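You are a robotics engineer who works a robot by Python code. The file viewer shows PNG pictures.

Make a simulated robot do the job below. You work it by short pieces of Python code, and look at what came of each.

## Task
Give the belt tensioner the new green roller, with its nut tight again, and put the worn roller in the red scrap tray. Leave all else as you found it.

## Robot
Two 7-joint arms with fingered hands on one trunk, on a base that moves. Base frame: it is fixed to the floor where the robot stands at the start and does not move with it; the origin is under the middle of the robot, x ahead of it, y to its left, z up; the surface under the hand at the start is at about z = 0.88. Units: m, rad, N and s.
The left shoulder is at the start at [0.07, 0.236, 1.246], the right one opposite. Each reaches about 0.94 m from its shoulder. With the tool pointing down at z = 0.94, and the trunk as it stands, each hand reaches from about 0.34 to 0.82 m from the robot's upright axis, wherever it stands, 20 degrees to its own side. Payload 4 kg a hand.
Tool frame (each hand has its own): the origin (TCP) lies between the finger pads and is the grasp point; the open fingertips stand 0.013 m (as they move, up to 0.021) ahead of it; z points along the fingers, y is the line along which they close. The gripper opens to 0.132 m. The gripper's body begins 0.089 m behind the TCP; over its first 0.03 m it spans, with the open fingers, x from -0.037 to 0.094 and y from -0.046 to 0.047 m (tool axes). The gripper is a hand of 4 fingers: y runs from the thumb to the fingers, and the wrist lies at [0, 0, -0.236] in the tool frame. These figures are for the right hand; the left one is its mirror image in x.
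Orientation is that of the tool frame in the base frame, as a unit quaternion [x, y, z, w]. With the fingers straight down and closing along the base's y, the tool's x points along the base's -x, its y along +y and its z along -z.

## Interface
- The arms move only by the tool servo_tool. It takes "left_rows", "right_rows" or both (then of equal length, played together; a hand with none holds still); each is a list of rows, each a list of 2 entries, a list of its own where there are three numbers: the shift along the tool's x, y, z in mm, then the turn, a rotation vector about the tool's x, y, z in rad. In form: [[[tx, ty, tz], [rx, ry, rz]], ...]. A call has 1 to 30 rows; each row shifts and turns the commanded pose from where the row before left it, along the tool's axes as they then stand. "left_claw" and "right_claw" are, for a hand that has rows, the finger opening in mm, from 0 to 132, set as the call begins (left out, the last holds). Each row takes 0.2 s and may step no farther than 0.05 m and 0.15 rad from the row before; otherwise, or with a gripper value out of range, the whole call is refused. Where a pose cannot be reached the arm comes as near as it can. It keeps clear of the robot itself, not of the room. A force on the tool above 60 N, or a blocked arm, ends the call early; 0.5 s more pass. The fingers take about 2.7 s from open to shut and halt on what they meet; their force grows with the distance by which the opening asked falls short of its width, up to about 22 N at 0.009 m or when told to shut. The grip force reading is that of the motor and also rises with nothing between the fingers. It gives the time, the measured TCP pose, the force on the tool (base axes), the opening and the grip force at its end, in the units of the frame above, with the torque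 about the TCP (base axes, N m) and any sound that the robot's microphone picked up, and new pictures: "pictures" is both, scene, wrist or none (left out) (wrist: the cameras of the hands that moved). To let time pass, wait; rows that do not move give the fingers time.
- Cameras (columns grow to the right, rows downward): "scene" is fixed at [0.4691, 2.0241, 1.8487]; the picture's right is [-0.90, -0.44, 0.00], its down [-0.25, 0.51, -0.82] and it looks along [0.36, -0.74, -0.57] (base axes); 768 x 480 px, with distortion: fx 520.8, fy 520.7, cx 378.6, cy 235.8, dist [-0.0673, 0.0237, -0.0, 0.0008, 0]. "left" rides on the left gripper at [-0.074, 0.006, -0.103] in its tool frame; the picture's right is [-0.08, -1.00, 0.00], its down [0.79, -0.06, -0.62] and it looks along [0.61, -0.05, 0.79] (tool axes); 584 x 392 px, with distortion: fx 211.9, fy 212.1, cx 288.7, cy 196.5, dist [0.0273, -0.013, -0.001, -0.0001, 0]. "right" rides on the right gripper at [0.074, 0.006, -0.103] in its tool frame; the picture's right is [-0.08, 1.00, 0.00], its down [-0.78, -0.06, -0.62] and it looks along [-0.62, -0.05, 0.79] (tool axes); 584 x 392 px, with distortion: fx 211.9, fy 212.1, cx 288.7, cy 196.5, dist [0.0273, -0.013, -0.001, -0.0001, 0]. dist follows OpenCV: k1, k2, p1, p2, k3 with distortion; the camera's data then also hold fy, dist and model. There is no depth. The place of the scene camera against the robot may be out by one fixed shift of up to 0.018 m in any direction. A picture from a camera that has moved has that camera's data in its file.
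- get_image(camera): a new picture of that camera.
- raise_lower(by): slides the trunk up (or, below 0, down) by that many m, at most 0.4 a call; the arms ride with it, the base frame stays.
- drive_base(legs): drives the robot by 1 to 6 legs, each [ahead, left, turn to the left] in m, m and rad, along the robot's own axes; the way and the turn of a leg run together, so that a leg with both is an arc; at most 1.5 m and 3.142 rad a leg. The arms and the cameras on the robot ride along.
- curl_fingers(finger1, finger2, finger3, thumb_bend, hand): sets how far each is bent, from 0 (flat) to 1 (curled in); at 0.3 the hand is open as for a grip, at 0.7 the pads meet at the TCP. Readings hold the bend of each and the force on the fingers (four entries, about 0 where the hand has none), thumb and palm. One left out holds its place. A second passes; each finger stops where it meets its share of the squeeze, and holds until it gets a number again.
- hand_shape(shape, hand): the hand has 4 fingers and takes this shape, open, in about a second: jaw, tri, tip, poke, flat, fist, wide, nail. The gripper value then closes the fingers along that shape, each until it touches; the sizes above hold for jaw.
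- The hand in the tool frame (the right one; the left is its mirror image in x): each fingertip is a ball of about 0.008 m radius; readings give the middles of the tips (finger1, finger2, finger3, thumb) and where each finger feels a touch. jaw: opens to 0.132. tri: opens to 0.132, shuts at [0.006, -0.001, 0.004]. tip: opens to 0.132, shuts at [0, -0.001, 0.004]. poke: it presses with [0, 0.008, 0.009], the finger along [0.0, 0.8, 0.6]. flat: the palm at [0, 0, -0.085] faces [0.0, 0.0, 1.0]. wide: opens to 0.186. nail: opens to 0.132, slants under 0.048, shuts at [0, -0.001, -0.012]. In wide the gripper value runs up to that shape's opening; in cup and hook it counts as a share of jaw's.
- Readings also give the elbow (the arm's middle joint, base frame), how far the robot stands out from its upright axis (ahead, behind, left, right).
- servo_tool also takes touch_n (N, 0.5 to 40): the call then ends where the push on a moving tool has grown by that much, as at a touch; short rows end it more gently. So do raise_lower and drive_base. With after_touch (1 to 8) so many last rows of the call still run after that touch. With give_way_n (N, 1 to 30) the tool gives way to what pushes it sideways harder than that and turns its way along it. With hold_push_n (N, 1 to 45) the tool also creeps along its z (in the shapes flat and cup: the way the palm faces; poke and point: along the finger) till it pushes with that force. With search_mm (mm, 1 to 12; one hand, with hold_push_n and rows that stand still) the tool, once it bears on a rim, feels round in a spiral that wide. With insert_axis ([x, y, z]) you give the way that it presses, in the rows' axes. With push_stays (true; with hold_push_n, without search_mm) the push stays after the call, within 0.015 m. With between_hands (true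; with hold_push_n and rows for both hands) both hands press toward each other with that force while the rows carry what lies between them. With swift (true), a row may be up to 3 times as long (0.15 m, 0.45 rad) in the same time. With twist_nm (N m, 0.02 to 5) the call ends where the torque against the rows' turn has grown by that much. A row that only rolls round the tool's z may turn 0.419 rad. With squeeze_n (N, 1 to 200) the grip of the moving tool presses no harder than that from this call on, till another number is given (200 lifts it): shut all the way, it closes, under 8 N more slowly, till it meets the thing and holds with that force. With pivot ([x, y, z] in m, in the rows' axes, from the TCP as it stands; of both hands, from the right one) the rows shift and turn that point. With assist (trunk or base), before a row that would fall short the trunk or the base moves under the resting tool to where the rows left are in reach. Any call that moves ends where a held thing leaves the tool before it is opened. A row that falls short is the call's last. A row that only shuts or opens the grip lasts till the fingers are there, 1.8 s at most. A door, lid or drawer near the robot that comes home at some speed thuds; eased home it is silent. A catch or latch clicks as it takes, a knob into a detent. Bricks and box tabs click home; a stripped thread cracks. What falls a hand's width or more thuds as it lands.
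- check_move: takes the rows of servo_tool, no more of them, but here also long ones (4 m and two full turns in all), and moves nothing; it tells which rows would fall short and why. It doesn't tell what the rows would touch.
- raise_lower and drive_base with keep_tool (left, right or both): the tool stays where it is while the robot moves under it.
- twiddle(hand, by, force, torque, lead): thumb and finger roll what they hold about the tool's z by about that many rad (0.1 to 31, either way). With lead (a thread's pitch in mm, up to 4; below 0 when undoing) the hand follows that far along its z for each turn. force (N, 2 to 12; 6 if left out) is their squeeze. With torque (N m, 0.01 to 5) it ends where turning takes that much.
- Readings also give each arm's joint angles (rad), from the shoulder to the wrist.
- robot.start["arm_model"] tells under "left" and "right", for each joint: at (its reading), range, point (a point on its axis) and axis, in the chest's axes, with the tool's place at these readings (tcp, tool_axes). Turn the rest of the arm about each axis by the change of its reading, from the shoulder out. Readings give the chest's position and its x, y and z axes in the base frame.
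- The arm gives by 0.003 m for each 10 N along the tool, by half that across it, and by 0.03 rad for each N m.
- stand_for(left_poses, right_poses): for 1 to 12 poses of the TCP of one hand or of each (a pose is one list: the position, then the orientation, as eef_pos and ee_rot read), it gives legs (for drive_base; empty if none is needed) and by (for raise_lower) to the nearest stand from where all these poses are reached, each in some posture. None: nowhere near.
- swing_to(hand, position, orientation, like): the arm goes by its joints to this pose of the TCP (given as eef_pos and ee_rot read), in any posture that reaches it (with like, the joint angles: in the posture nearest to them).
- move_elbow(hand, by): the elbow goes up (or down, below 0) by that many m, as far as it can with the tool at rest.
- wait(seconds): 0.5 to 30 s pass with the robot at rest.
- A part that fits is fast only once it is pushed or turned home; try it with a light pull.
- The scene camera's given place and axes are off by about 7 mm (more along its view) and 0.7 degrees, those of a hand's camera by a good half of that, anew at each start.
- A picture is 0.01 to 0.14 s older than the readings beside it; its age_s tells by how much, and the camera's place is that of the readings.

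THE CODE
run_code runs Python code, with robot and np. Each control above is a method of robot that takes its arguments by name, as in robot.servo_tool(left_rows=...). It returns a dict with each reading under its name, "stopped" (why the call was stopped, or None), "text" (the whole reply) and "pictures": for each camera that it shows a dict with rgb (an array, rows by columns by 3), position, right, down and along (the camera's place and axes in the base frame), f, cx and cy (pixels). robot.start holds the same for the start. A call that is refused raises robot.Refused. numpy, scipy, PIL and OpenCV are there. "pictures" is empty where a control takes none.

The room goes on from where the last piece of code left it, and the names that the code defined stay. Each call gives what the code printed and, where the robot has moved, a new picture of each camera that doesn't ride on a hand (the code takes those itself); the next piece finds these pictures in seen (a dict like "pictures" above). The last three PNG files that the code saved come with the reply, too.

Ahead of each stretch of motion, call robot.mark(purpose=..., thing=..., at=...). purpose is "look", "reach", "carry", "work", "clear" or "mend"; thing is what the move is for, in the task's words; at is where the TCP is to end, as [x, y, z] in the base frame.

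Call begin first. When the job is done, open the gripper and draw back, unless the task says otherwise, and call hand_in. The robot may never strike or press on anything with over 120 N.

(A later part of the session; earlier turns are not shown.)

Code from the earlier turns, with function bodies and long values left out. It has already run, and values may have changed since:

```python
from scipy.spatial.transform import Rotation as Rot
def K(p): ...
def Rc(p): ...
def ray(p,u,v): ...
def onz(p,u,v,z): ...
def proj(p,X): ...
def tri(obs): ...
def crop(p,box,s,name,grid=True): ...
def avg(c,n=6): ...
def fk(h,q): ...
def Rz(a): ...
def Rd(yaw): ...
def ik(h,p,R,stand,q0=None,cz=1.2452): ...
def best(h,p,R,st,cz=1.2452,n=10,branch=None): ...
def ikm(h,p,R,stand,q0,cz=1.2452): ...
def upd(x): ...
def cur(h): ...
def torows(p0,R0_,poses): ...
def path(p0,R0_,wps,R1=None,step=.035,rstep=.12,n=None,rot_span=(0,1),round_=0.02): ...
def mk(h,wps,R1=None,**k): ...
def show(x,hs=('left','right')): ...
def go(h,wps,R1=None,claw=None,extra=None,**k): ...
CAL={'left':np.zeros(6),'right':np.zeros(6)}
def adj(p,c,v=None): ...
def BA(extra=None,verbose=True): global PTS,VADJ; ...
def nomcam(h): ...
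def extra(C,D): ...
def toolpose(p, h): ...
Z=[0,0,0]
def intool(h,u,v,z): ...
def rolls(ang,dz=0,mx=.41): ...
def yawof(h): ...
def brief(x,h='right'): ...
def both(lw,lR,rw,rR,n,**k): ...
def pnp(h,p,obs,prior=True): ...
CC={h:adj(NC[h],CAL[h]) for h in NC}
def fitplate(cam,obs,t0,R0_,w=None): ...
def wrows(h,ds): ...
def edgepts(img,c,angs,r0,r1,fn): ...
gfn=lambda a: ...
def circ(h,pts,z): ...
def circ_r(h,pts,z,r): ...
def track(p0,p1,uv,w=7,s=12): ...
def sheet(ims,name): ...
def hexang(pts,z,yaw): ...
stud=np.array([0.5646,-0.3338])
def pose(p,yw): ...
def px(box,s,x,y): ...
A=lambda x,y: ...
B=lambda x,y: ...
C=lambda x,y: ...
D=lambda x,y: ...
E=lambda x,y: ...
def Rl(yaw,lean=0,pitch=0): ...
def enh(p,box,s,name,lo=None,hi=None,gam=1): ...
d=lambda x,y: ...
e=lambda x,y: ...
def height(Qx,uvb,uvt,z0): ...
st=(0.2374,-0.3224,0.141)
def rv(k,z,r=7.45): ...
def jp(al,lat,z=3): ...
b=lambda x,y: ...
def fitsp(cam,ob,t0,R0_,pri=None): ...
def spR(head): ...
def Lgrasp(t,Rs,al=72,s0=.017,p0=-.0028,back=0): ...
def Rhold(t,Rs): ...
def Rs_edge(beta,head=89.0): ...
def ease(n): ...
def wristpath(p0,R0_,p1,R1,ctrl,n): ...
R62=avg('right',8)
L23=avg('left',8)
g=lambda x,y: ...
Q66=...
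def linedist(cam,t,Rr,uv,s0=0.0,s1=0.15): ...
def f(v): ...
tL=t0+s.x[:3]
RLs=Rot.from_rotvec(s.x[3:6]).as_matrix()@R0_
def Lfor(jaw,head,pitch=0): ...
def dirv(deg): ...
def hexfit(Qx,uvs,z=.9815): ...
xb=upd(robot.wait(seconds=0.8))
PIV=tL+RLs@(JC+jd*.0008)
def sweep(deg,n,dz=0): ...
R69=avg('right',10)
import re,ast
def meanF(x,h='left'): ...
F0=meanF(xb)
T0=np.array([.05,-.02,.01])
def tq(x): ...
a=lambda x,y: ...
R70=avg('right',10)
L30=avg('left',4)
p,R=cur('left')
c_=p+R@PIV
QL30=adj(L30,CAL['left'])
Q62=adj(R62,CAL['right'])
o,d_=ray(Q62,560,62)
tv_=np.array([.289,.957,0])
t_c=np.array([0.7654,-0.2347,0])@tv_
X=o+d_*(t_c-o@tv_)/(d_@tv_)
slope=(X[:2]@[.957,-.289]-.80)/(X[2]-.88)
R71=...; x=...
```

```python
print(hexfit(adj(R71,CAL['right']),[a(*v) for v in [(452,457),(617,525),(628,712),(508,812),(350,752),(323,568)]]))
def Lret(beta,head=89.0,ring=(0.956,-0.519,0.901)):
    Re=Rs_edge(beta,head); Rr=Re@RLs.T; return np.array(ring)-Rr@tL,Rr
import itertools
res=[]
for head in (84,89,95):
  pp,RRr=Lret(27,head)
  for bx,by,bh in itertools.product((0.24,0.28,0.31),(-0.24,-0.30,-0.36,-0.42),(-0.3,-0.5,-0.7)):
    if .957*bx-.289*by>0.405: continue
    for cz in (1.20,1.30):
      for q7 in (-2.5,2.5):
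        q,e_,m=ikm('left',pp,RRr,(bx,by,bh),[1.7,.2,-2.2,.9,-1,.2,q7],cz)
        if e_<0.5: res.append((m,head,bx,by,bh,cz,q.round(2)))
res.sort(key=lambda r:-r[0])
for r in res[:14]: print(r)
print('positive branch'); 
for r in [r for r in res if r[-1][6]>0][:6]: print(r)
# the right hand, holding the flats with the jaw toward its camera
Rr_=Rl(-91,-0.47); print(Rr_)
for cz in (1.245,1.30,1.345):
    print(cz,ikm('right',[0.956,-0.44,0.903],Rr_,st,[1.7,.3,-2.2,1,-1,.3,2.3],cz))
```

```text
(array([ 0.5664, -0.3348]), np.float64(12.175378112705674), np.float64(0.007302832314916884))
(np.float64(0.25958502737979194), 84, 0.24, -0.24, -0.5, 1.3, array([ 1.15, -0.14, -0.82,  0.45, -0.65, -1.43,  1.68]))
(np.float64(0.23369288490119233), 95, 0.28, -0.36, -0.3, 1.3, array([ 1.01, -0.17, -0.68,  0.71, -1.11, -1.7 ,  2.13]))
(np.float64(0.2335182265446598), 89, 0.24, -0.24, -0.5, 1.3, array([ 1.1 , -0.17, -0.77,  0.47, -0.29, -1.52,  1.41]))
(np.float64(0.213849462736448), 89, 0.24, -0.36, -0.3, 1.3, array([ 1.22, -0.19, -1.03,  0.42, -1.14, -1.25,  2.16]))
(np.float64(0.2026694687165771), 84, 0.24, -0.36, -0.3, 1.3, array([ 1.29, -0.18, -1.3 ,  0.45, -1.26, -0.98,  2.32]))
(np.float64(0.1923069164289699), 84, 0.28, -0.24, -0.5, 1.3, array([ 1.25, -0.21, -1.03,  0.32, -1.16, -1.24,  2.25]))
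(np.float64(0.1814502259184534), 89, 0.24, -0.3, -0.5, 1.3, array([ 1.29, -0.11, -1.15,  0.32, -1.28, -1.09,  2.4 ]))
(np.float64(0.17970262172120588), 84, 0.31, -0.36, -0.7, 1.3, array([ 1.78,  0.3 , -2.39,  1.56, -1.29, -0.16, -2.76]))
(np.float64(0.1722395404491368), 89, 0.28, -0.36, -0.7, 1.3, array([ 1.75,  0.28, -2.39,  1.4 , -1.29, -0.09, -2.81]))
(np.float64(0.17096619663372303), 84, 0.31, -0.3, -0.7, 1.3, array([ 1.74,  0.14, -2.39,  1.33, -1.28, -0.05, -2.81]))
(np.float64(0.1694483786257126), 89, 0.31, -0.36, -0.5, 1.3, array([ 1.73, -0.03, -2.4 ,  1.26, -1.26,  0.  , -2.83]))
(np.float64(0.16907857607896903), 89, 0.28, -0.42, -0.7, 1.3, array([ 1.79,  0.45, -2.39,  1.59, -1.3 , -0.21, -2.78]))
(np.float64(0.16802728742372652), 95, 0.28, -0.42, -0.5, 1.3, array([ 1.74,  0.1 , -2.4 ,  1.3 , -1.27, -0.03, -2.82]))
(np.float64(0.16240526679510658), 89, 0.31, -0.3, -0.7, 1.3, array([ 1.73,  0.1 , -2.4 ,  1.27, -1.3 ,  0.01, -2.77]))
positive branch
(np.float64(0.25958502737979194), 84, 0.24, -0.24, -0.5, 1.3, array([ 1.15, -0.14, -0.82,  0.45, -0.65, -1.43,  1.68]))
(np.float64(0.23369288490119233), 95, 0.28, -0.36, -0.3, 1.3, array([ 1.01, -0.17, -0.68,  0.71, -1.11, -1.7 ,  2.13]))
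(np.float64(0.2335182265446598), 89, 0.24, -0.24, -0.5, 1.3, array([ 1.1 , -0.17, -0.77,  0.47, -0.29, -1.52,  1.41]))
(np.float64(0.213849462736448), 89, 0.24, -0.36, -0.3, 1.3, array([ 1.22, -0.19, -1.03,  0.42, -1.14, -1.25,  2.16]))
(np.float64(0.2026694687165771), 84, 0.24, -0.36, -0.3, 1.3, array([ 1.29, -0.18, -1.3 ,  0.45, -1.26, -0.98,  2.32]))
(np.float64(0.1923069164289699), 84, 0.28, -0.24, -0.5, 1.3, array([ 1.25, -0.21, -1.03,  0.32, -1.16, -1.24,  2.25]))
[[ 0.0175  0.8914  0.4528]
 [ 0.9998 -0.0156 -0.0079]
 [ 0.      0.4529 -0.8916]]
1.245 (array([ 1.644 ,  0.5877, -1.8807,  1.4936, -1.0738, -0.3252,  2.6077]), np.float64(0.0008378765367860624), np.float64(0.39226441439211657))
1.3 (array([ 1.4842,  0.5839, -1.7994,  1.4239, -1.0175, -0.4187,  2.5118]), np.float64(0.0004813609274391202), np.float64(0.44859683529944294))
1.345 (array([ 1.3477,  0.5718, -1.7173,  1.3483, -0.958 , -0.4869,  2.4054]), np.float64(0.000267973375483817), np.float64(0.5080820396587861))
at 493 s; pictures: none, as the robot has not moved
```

```python
pl,Rl0=cur('left'); pr,Rr0=cur('right'); c_=pl+Rl0@PIV
poses=[]
for dg in (1.2,2.5):
    Q_=Rz(np.radians(dg)); poses.append((c_+Q_@(pl-c_),Q_@Rl0))
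p2,R2_=poses[-1]
for dz in (.004,.012,.024): poses.append((p2+[0,0,dz],R2_))
Rs0=R2_@RLs; ring0=p2+[0,0,.024]+R2_@tL; H0=np.degrees(np.arctan2(Rs0[1,0],Rs0[0,0]))%360; E0=spR(H0).T@Rs0
ring1=np.array([0.64,-0.22,1.05]); H1=268.0; print(H0,ring0)
for u in ease(22):
    Rs_=spR(H0+(H1-H0)*u)@Rot.from_rotvec([-np.pi/2*u,0,0]).as_matrix()@Rot.from_rotvec(Rot.from_matrix(E0).as_rotvec()*(1-u)).as_matrix()
    ring=ring0+(ring1-ring0)*u; ring[2]=ring0[2]+(ring1[2]-ring0[2])*min(1,u*2); Rr=Rs_@RLs.T; poses.append((ring-Rr@tL,Rr))
rowsL=torows(pl,Rl0,poses); Rs1=Rs_
def Rgrasp(t,Rs,sw=7,s0=.090,p0=.002,back=0):
    a_,p_,h_=Rs[:,0],-Rs[:,1],Rs[:,2]; A_=np.radians(sw)
    z=-p_*np.cos(A_)-a_*np.sin(A_); y=-h_; Rr=np.c_[np.cross(y,z),y,z]
    return t+a_*s0+p_*p0-Rr@np.array([0,-.001,.0045+back]),Rr
pRg,RRg=Rgrasp(ring1,Rs1); pRw=pRg+[0,-.045,.07]; print(pRg,RRg)
posR=path(pr,Rr0,[pr+[0.005,-0.01,.06],[0.59,-0.41,1.115],pRw],RRg,n=27,rot_span=(0.05,1),round_=.03)
rowsR=torows(pr,Rr0,posR); print(max(np.linalg.norm(r[1]) for r in rowsR),max(np.linalg.norm(r[1]) for r in rowsL),Rot.from_matrix(RRg@Rr0.T).as_rotvec())
for i in range(0,27,3): print(i,posR[i][0],(poses[i][0]+poses[i][1]@PIV),poses[i][0]-poses[i][1][:,2]*.236)
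print(robot.check_move(left_rows=rowsL,right_rows=rowsR)['text'])
ex=torows(pRw,RRg,path(pRw,RRg,[pRg+[0,0,.025],pRg],n=3))
print(robot.check_move(left_rows=rowsL+[[Z,Z]]*3,right_rows=rowsR+ex)['text'])
```

```text
204.10729075331068 [ 0.7017 -0.2665  1.0031]
[ 0.6358 -0.3105  1.0565] [[-0.0346 -0.9994  0.0043]
 [-0.9919  0.0349  0.1218]
 [-0.1219 -0.     -0.9925]]
0.11544290615640314 0.09365313590455379 [ 0.0409  0.1641 -2.8025]
0 [ 0.5471 -0.3767  1.002 ] [ 0.564  -0.3279  0.9774] [ 0.6709 -0.0374  0.9855]
3 [ 0.5489 -0.3802  1.0233] [ 0.564  -0.3279  0.9894] [ 0.6643 -0.0351  0.9975]
6 [ 0.5519 -0.3845  1.0456] [ 0.5646 -0.3343  1.0074] [ 0.6451 -0.0369  1.0377]
9 [ 0.559  -0.3903  1.0665] [ 0.5687 -0.348   1.0215] [ 0.6076 -0.0513  1.1014]
12 [ 0.5699 -0.3974  1.0853] [ 0.5759 -0.3593  1.0355] [ 0.5834 -0.0763  1.1609]
15 [ 0.5831 -0.403   1.103 ] [ 0.586  -0.3679  1.0495] [ 0.575  -0.1058  1.2141]
18 [ 0.5998 -0.3965  1.1163] [ 0.5984 -0.3733  1.0499] [ 0.5824 -0.1335  1.2451]
21 [ 0.615  -0.3803  1.1213] [ 0.6126 -0.375   1.0501] [ 0.6032 -0.1533  1.2661]
24 [ 0.6295 -0.363   1.1249] [ 0.6279 -0.3729  1.0502] [ 0.6327 -0.1609  1.2759]
every row is in reach
left fingertips at the last pose, as now bent (base frame): [[0.631, -0.22, 1.043], [0.633, -0.242, 1.05], [0.633, -0.264, 1.058], [0.649, -0.242, 1.051]]
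right fingertips at the last pose, as now bent (base frame): [[0.532, -0.376, 1.136], [0.609, -0.355, 1.138], [0.533, -0.33, 1.142], [0.663, -0.357, 1.139]]
every row is in reach
left fingertips at the last pose, as now bent (base frame): [[0.631, -0.22, 1.043], [0.633, -0.242, 1.05], [0.633, -0.264, 1.058], [0.649, -0.242, 1.051]]
right fingertips at the last pose, as now bent (base frame): [[0.532, -0.33, 1.066], [0.609, -0.31, 1.068], [0.533, -0.285, 1.072], [0.663, -0.312, 1.069]]
at 493 s; pictures: scene
```

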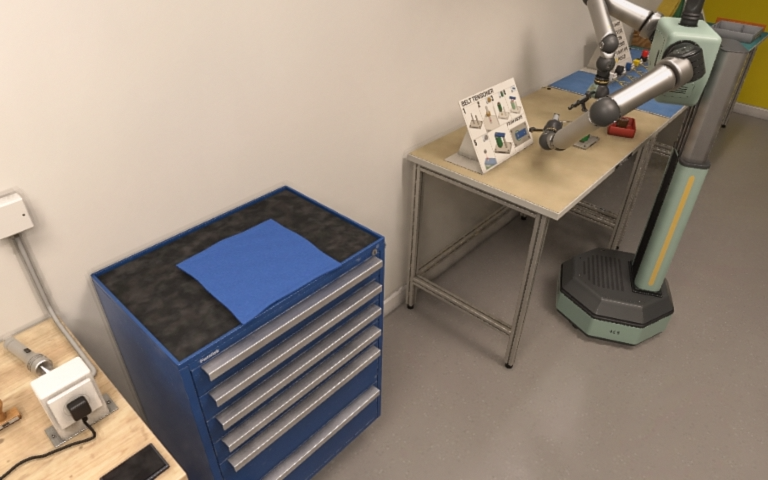

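```python
robot.mark(purpose="clear",thing="nut",at=[float(v) for v in poses[4][0]])
x=upd(robot.servo_tool(left_rows=rowsL[:2]+[[Z,Z]]*3)); tq(x)
R72=avg('right',6); enh(R72,(250,45,340,135),10,'a.png',0,255,.9)
```

```text
t 493.9 None phi 27.1 r 0.1356 z 0.9786 M 0.093 Tz -0.06 Frad 2.2 Fz -0.4 [3.5, 8.6, 4.0, 0.1, 15.4, 0.0] []
at 494 s; pictures: scene, a.png
```

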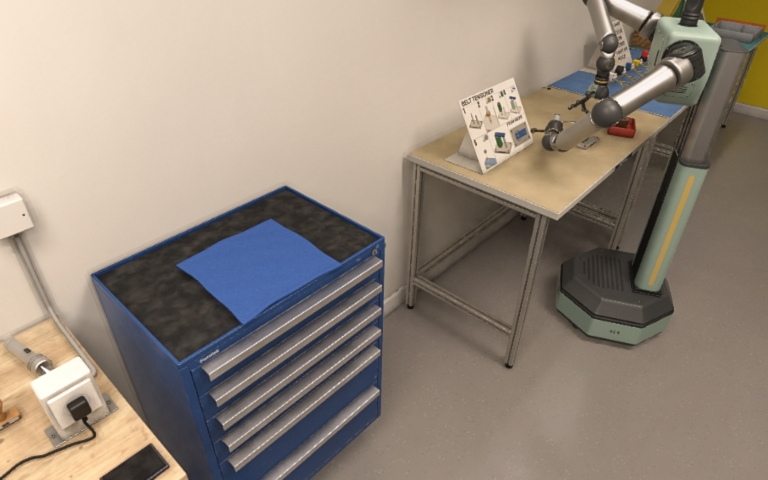

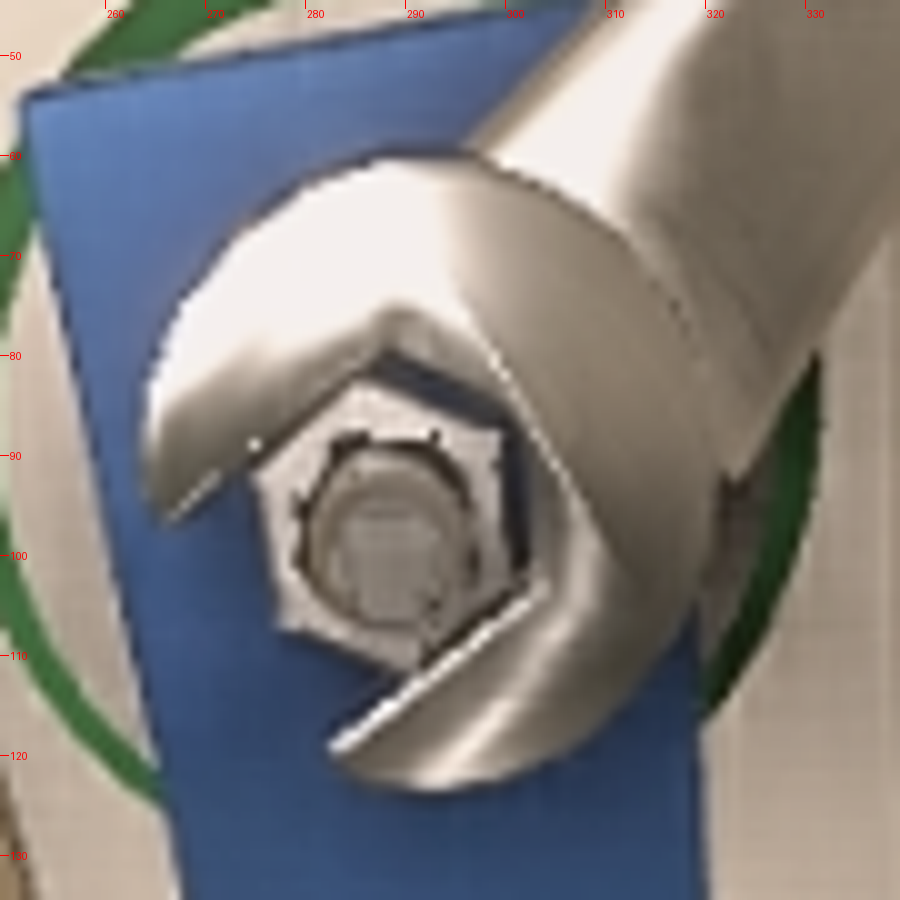

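```python
pl,Rl0=cur('left'); c_=np.r_[stud,pl[2]]; Q_=Rz(np.radians(1.0)); p2=c_+Q_@(pl-c_); R2_=Rl0
poses=[(p2,R2_)]+[(p2+np.r_[dirv(12.2)*d,dz],R2_) for d,dz in ((.003,0),(.008,.0005),(.013,.002),(.017,.006),(.018,.014))]
x=upd(robot.servo_tool(left_rows=torows(pl,Rl0,poses))); tq(x); brief(x,'left')
R73=avg('right',10); enh(R73,(240,30,360,140),9,'a.png',0,255,.9)
```

```text
t 495.6 None phi 26.3 r 0.1373 z 0.9895 M 0.534 Tz -0.17 Frad -23.9 Fz 0.4 [4.7, 7.1, 7.2, 0.1, 21.9, 0.1] []
495.6 None [0.6877, -0.273, 0.9895] yaw 4 F [-23.7, -5.8, 0.6] Tz -0.16 w 0.0001 [4.7, 7.1, 7.2, 0.1, 21.9, 0.1] [[-0.0211, 0.0018, 0.0052], [0.0004, 0.0026, 0.005], [0.0225, 0.0039, 0.0086], [-0.0049, -0.005, 0.0041]] []
at 496 s; pictures: scene, a.png
```

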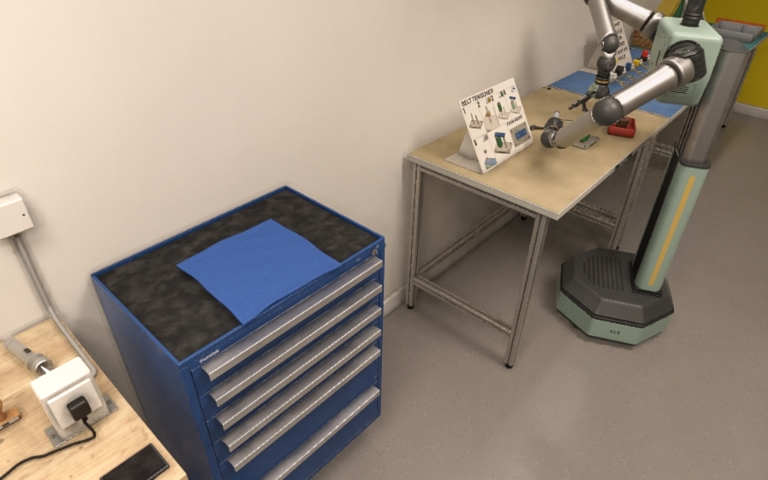

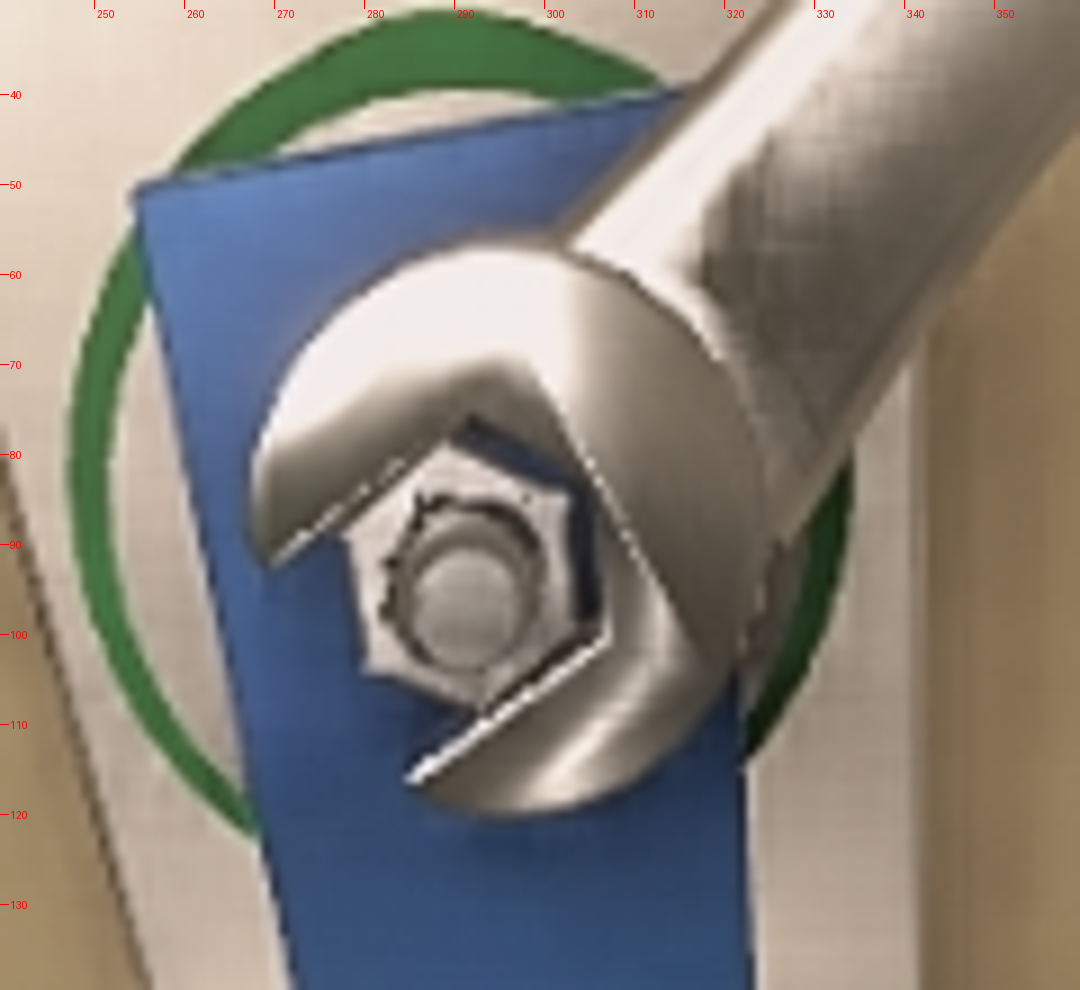

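```python
robot.mark(purpose="mend",thing="spanner",at=[0.682,-0.266,0.979])
back=-np.r_[dirv(12.2)*18,14.0]; tang=np.r_[dirv(118)*4.7,0]
x=upd(robot.servo_tool(left_rows=wrows('left',[back*.25,back*.3+tang*.2,back*.3+tang*.3,back*.15+tang*.5])+[[Z,Z]]*3)); tq(x); brief(x,'left'); print(x['left_fingertips'])
R74=avg('right',10); enh(R74,(240,30,360,140),9,'a.png',0,255,.9); L31=avg('left',6); crop(L31,(230,120,350,300),6,'b.png')
```

```text
t 497.0 None phi 29.2 r 0.1372 z 0.9785 M 0.036 Tz -0.04 Frad 2.2 Fz -0.1 [6.0, 6.4, 4.1, 0.1, 16.3, 0.1] []
497.0 None [0.6843, -0.2668, 0.9785] yaw 5 F [2.6, 2.6, -0.1] Tz -0.03 w 0.0001 [6.0, 6.4, 4.1, 0.1, 16.3, 0.1] [[-0.023, 0.0028, 0.0045], [-0.0003, 0.0023, 0.0057], [0.0205, 0.0007, 0.0091], [-0.0019, -0.003, 0.0039]] []
[[-0.0233, 0.0091, 0.0051], [0.0007, 0.008, 0.0072], [0.0234, 0.0037, 0.0034], [0.0003, -0.009, 0.0032]]
at 497 s; pictures: scene, a.png, b.png
```

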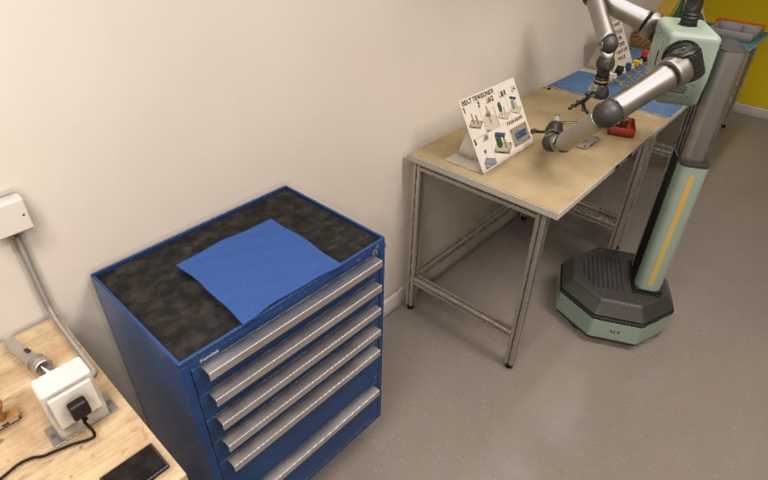

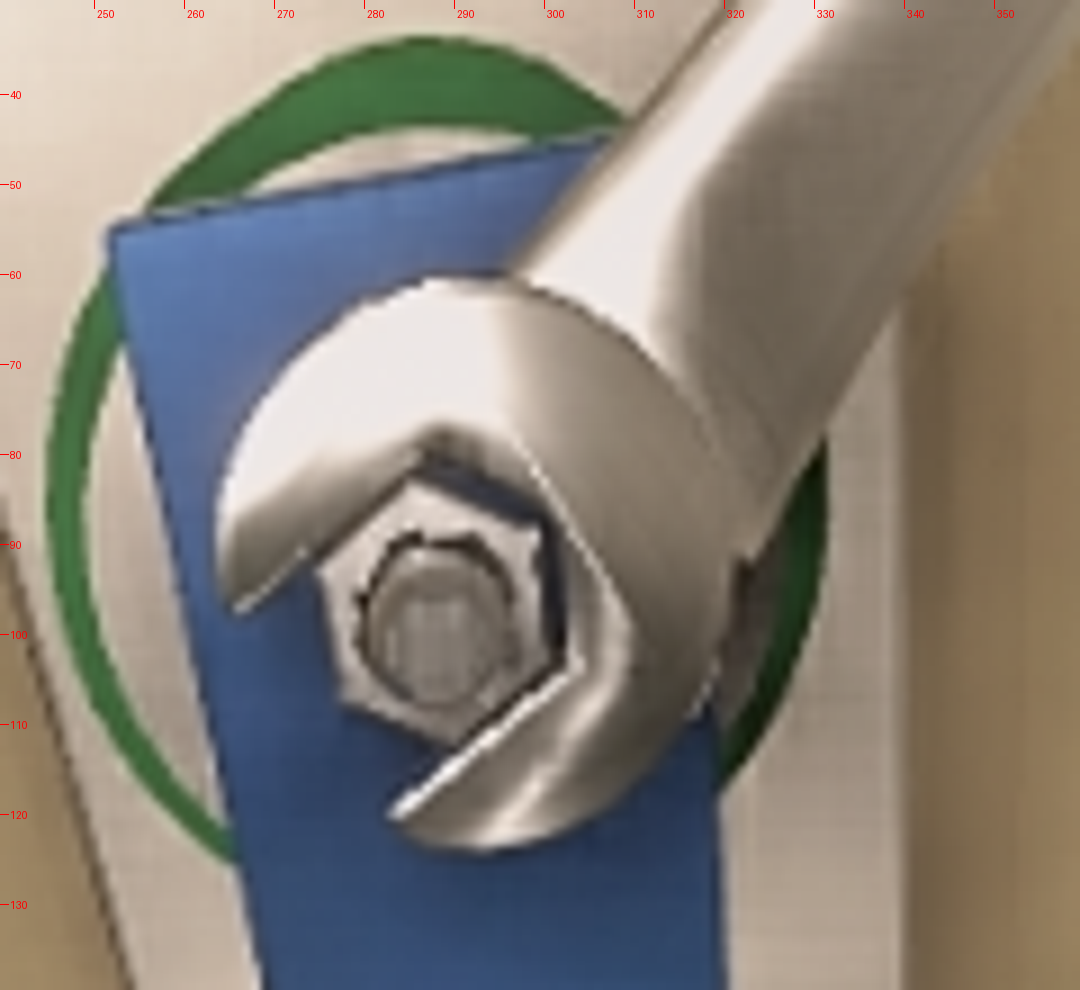

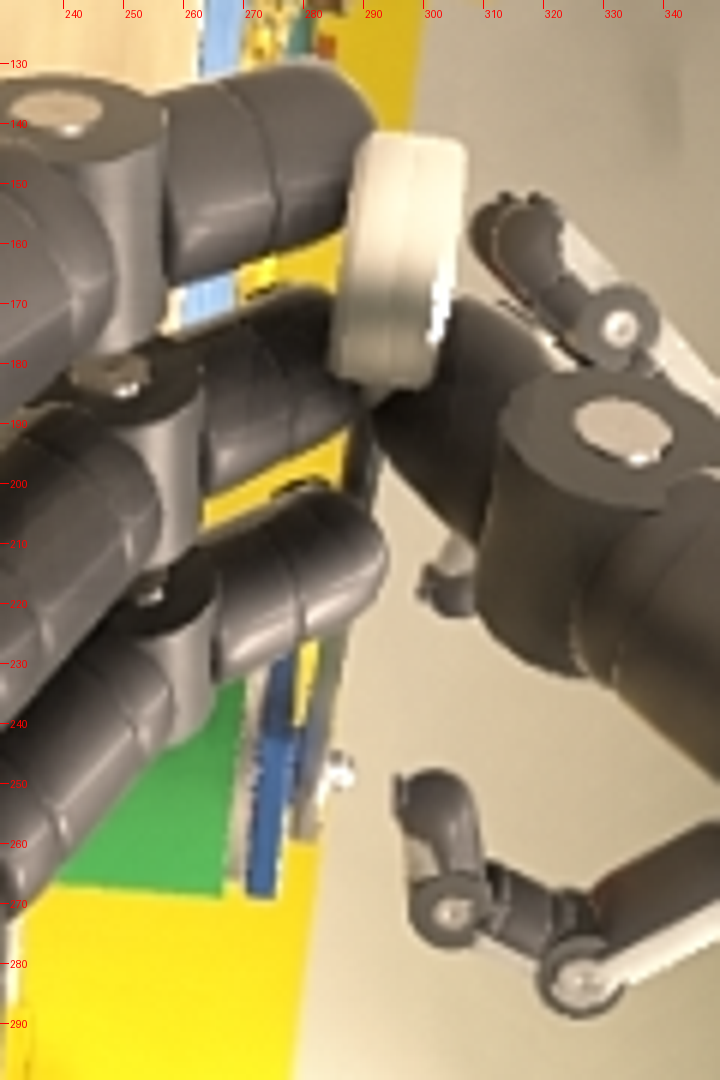

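```python
pl,Rl0=cur('left'); c_=pl+Rl0@[0,0,.005]; poses=[]
for u in (.5,1):
    Q_=Rz(np.radians(8)*u); poses.append((c_+Q_@(pl-c_)+Rl0[:,2]*.0012*u,Q_@Rl0))
x=upd(robot.servo_tool(left_rows=[[Z,Z]]+torows(pl,Rl0,poses),left_claw=8)); brief(x,'left'); print(x['left_fingertips'])
L32=avg('left',6); crop(L32,(230,120,350,300),6,'b.png'); R75=avg('right',6); enh(R75,(240,0,400,140),6,'a.png',0,255,.9)
```

```text
498.9 None [0.6819, -0.2685, 0.9791] yaw 13 F [-0.7, 0.4, -0.6] Tz -0.03 w 0.0084 [0.1, 0.1, 0.8, 0.1, 0.0, 0.0] [None, None, [0.0219, 0.0025, 0.0085], None] []
[[-0.0225, 0.0118, 0.0051], [-0.0001, 0.0113, 0.0057], [0.023, 0.0075, 0.004], [0.0006, -0.0122, 0.003]]
at 499 s; pictures: scene, b.png, a.png
```

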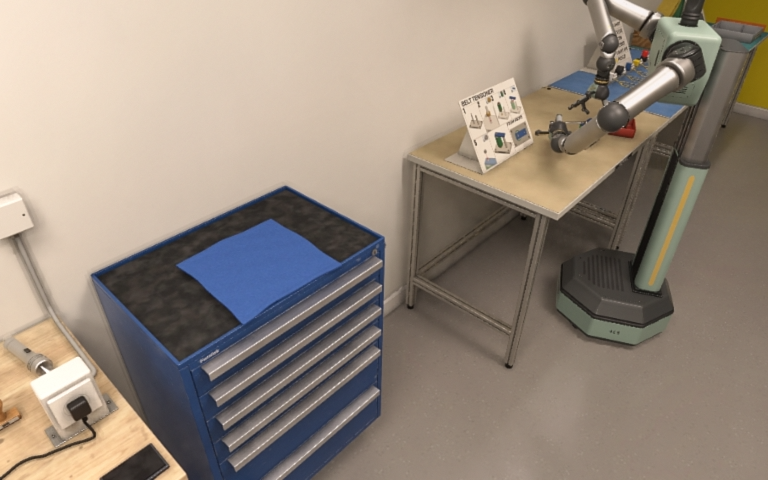

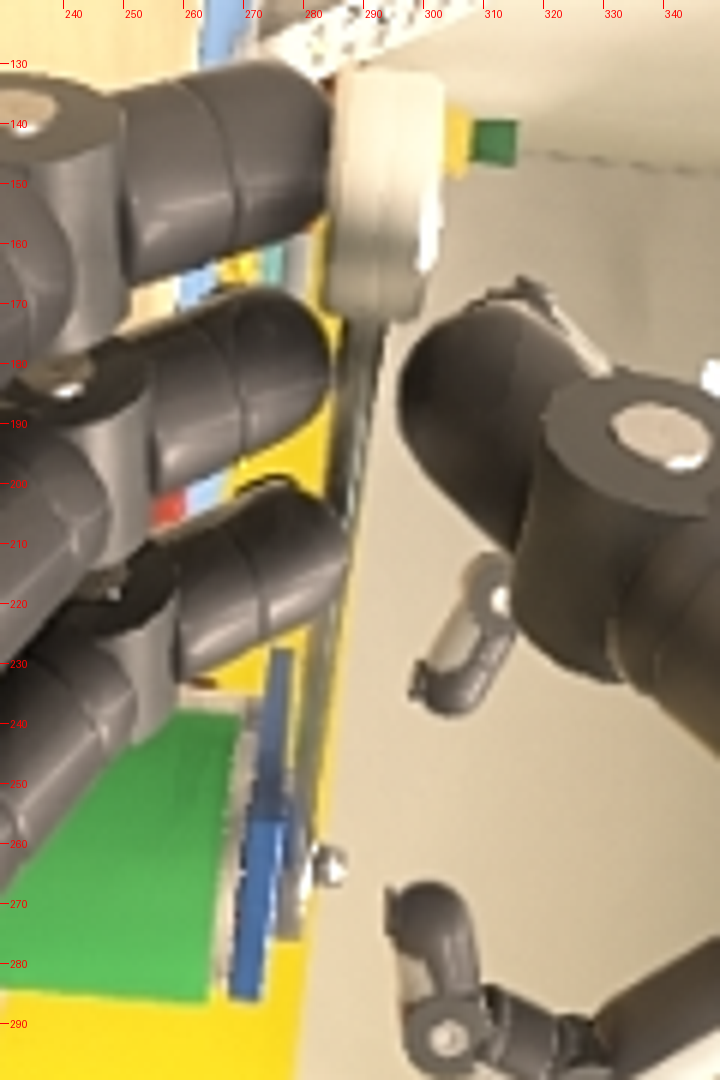

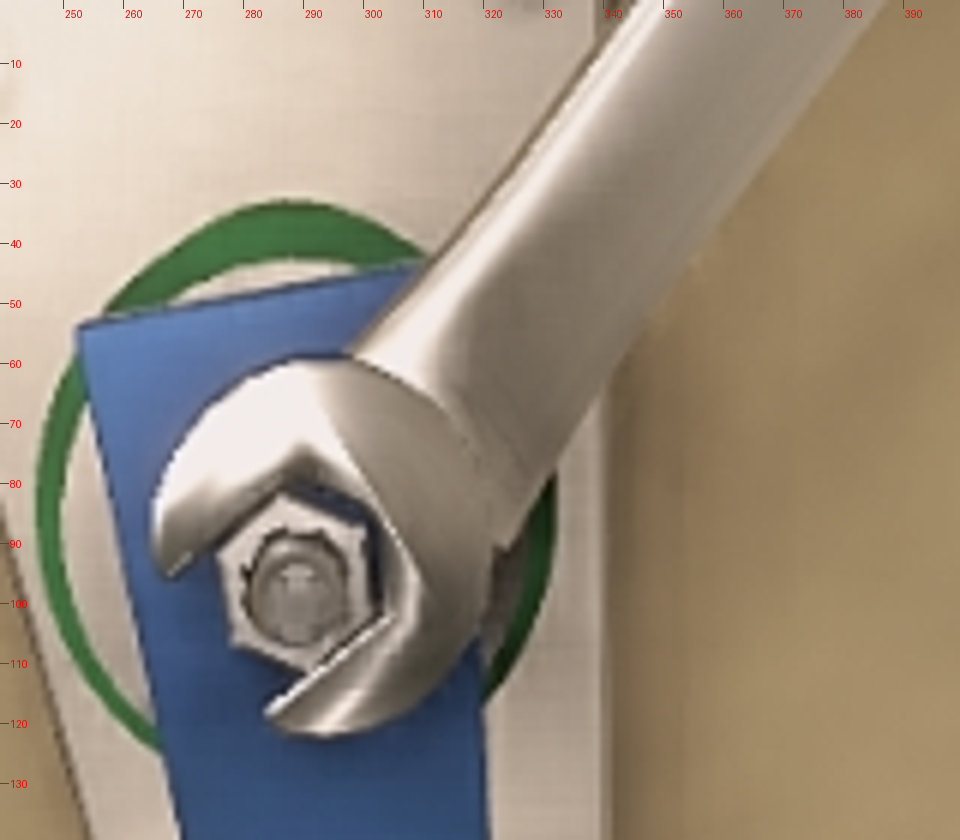

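```python
def ringL(uv1,uv2,h='left'):
    o,d1=ray(CC[h],*uv1); o,d2=ray(CC[h],*uv2); d1=d1/np.linalg.norm(d1); d2=d2/np.linalg.norm(d2)
    half=np.arccos(d1@d2)/2; dm=(d1+d2)/np.linalg.norm(d1+d2); return o+dm*.0105/np.sin(half)
print('L27',ringL((302,143.5),(296.2,184.5)),'L31',ringL((298,141.5),(292.5,184.2)),'L32',ringL((294.5,130.8),(291,172.5)))
pl,Rl0=cur('left'); Q75=adj(R75,CAL['right']); k=lambda x,y:px((240,0),6,x,y)
nc,na,nr=hexfit(Q75,[k(*v) for v in [(285,492),(366,523),(372,622),(305,674),(230,645),(216,550)]]); print(nc,na,nr)
e1=[onz(Q75,*k(*v),.979)[:2] for v in [(635,0),(883,0),(480,190),(690,275)]]
l1=e1[0]-e1[2]; l2=e1[1]-e1[3]; hd=np.degrees(np.arctan2(*(l1/np.linalg.norm(l1)+l2/np.linalg.norm(l2))[::-1])); print('phi',hd)
ringW=np.r_[stud+dirv(hd)*.151,.979]; print('ring in L via R cam',Rl0.T@(ringW-pl),'a',Rl0.T@np.r_[-dirv(hd),0],'stud in L',Rl0.T@(np.r_[stud,.979]-pl))
```

```text
L27 [-0.0168 -0.0023 -0.002 ] L31 [-0.0191 -0.     -0.0053] L32 [-0.0214  0.0013  0.002 ]
[ 0.5674 -0.3348] 11.97890253653456 0.007606781302613355
phi 25.394060496994246
ring in L via R cam [-0.0185 -0.0007  0.0047] a [0.9753 0.0283 0.2193] stud in L [0.1288 0.0036 0.0378]
at 499 s; pictures: none, as the robot has not moved
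```

```python
x=upd(robot.servo_tool(left_rows=[[Z,Z],[[0,-1.5,2.0],Z],[[0,-1.0,2.5],Z]],left_claw=15)); brief(x,'left'); print(x['left_fingertips'])
L33=avg('left',6); crop(L33,(230,120,350,300),6,'b.png'); R76=avg('right',6); enh(R76,(240,0,400,140),6,'a.png',0,255,.9)
```

```text
500.6 None [0.6832, -0.2736, 0.9811] yaw 13 F [-0.2, 0.1, -0.1] Tz 0.01 w 0.0153 [0.3, 0.1, 0.1, 0.0, 0.1, 0.0] None []
[[-0.0224, 0.0161, 0.0053], [0.0001, 0.0144, 0.005], [0.0229, 0.0161, 0.005], [0.0005, -0.0173, 0.0036]]
at 501 s; pictures: scene, b.png, a.png
```

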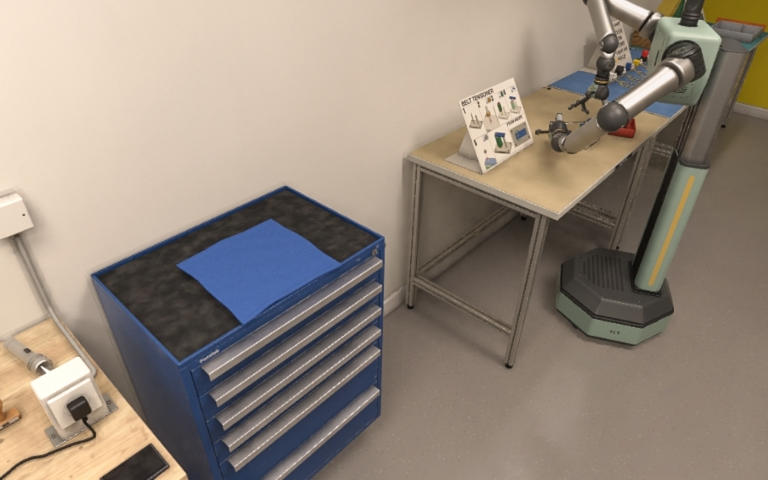

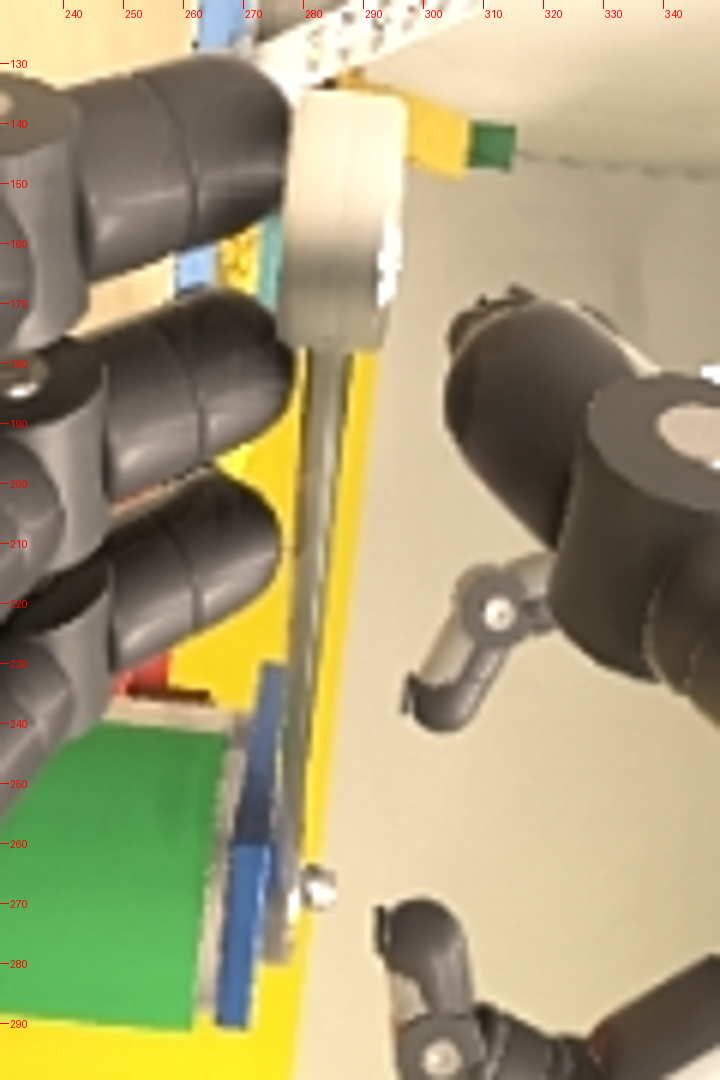

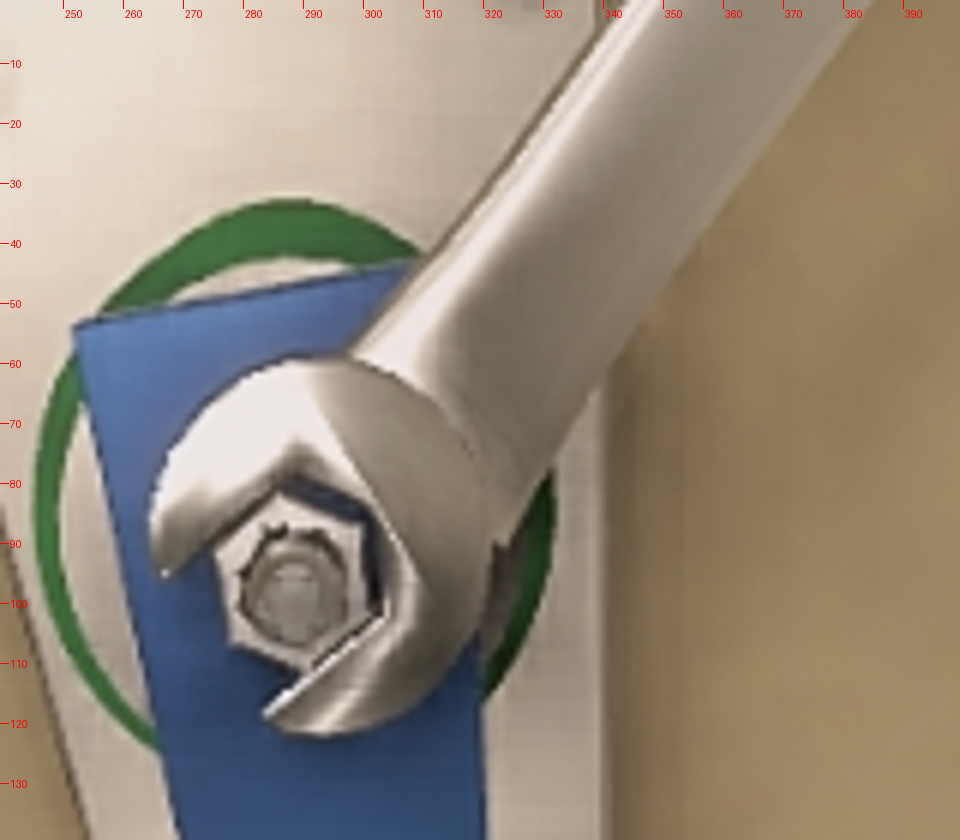

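```python
print(ringL((287.5,134.3),(284.5,177.5)))
x=upd(robot.servo_tool(left_rows=[[[0,1.2,0],Z],[[0,1.3,0],Z]]+[[Z,Z]]*6,left_claw=0,squeeze_n=18)); brief(x,'left'); tq(x); print(x['left_fingertips'])
L34=avg('left',6); crop(L34,(230,120,350,300),6,'b.png'); R77=avg('right',6); enh(R77,(240,0,400,140),6,'a.png',0,255,.9)
```

```text
[-0.0214  0.0048 -0.0032]
502.3 None [0.6833, -0.2738, 0.9785] yaw 13 F [0.8, 0.7, -0.8] Tz 0.0 w 0.0015 [5.7, 4.9, 5.3, 0.0, 15.6, 0.1] [[-0.0229, 0.0042, 0.0052], [0.0009, 0.0017, 0.0037], [0.0231, 0.0014, 0.0044], [0.0005, -0.0021, 0.0041]] []
t 502.3 None phi 26.8 r 0.1330 z 0.9785 M 0.000 Tz -0.01 Frad -0.0 Fz -0.6 [5.7, 4.9, 5.3, 0.0, 15.6, 0.1] []
[[-0.0234, 0.0082, 0.0046], [0.0005, 0.0081, 0.0051], [0.023, 0.0071, 0.0044], [-0.0004, -0.0092, 0.0031]]
at 502 s; pictures: scene, b.png, a.png
```

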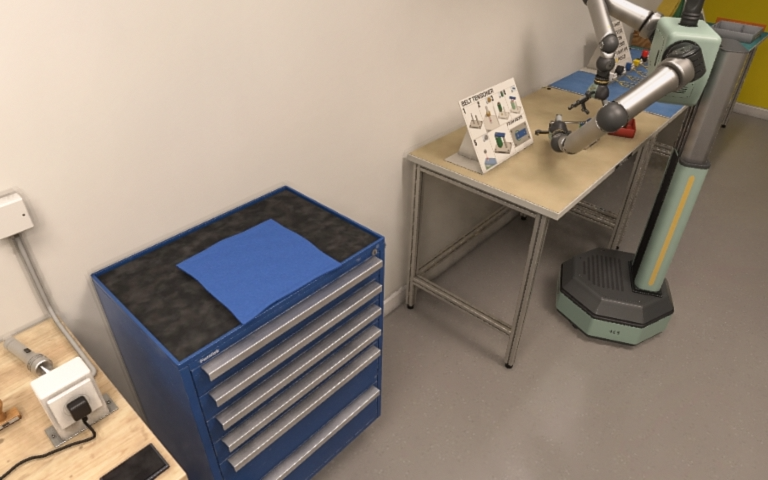

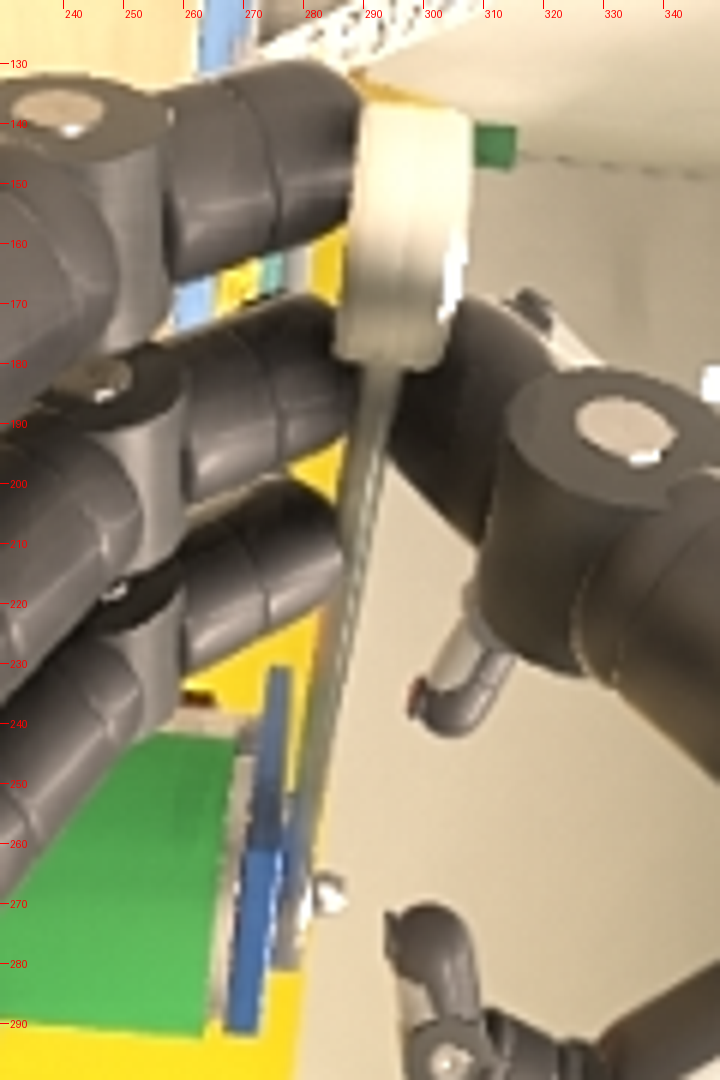

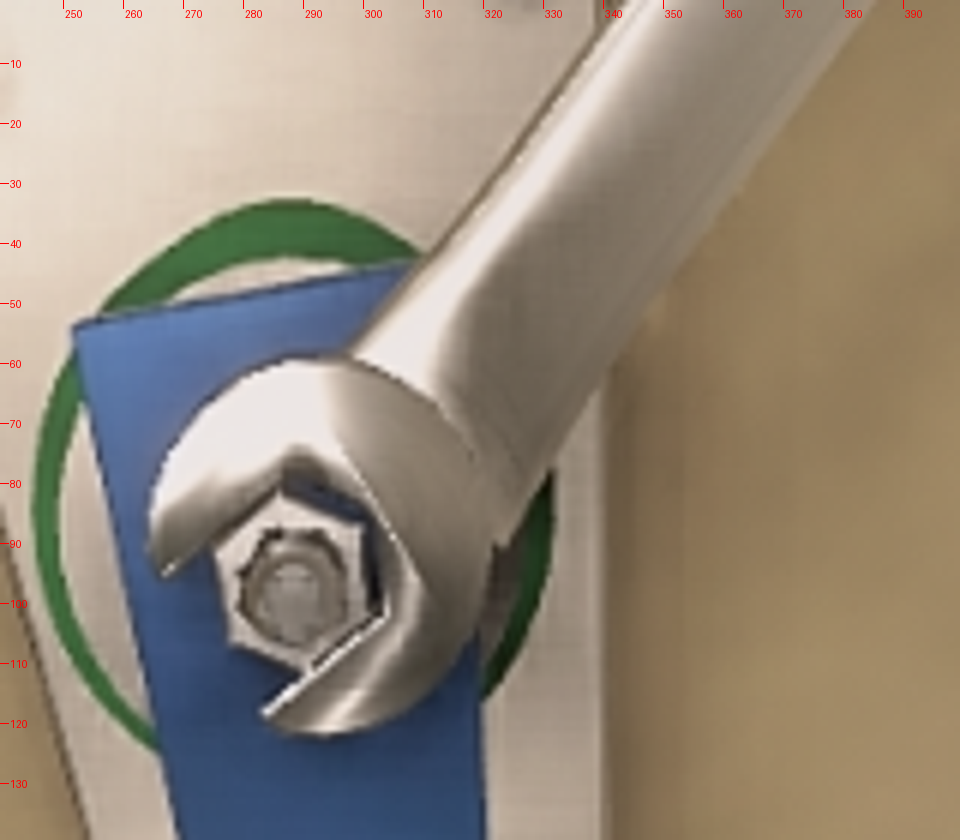

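```python
robot.mark(purpose="clear",thing="nut",at=[0.697,-0.265,0.981])
d_=np.r_[dirv(31),0]
x=upd(robot.servo_tool(left_rows=wrows('left',[np.r_[dirv(80)*1.8,0.3],d_*3.5,d_*4,d_*4+[0,0,.7],d_*4+[0,0,1.5]]),touch_n=4)); tq(x); brief(x,'left')
R78=avg('right',10); enh(R78,(240,0,400,140),6,'a.png',0,255,.9); L35=avg('left',8); crop(L35,(230,120,350,300),6,'b.png')
```

```text
t 503.6 None phi 28.1 r 0.1492 z 0.9802 M -0.064 Tz 0.02 Frad -0.4 Fz -0.5 [5.3, 5.3, 5.8, 0.0, 15.8, 0.0] []
503.6 None [0.6962, -0.2635, 0.9802] yaw 13 F [-0.1, -0.5, -0.3] Tz 0.03 w 0.0015 [5.3, 5.3, 5.8, 0.0, 15.8, 0.0] [[-0.0228, 0.0028, 0.0052], [0.0005, 0.0021, 0.0034], [0.0229, 0.0036, 0.0053], [0.0005, -0.0013, 0.0032]] []
at 504 s; pictures: scene, a.png, b.png
```

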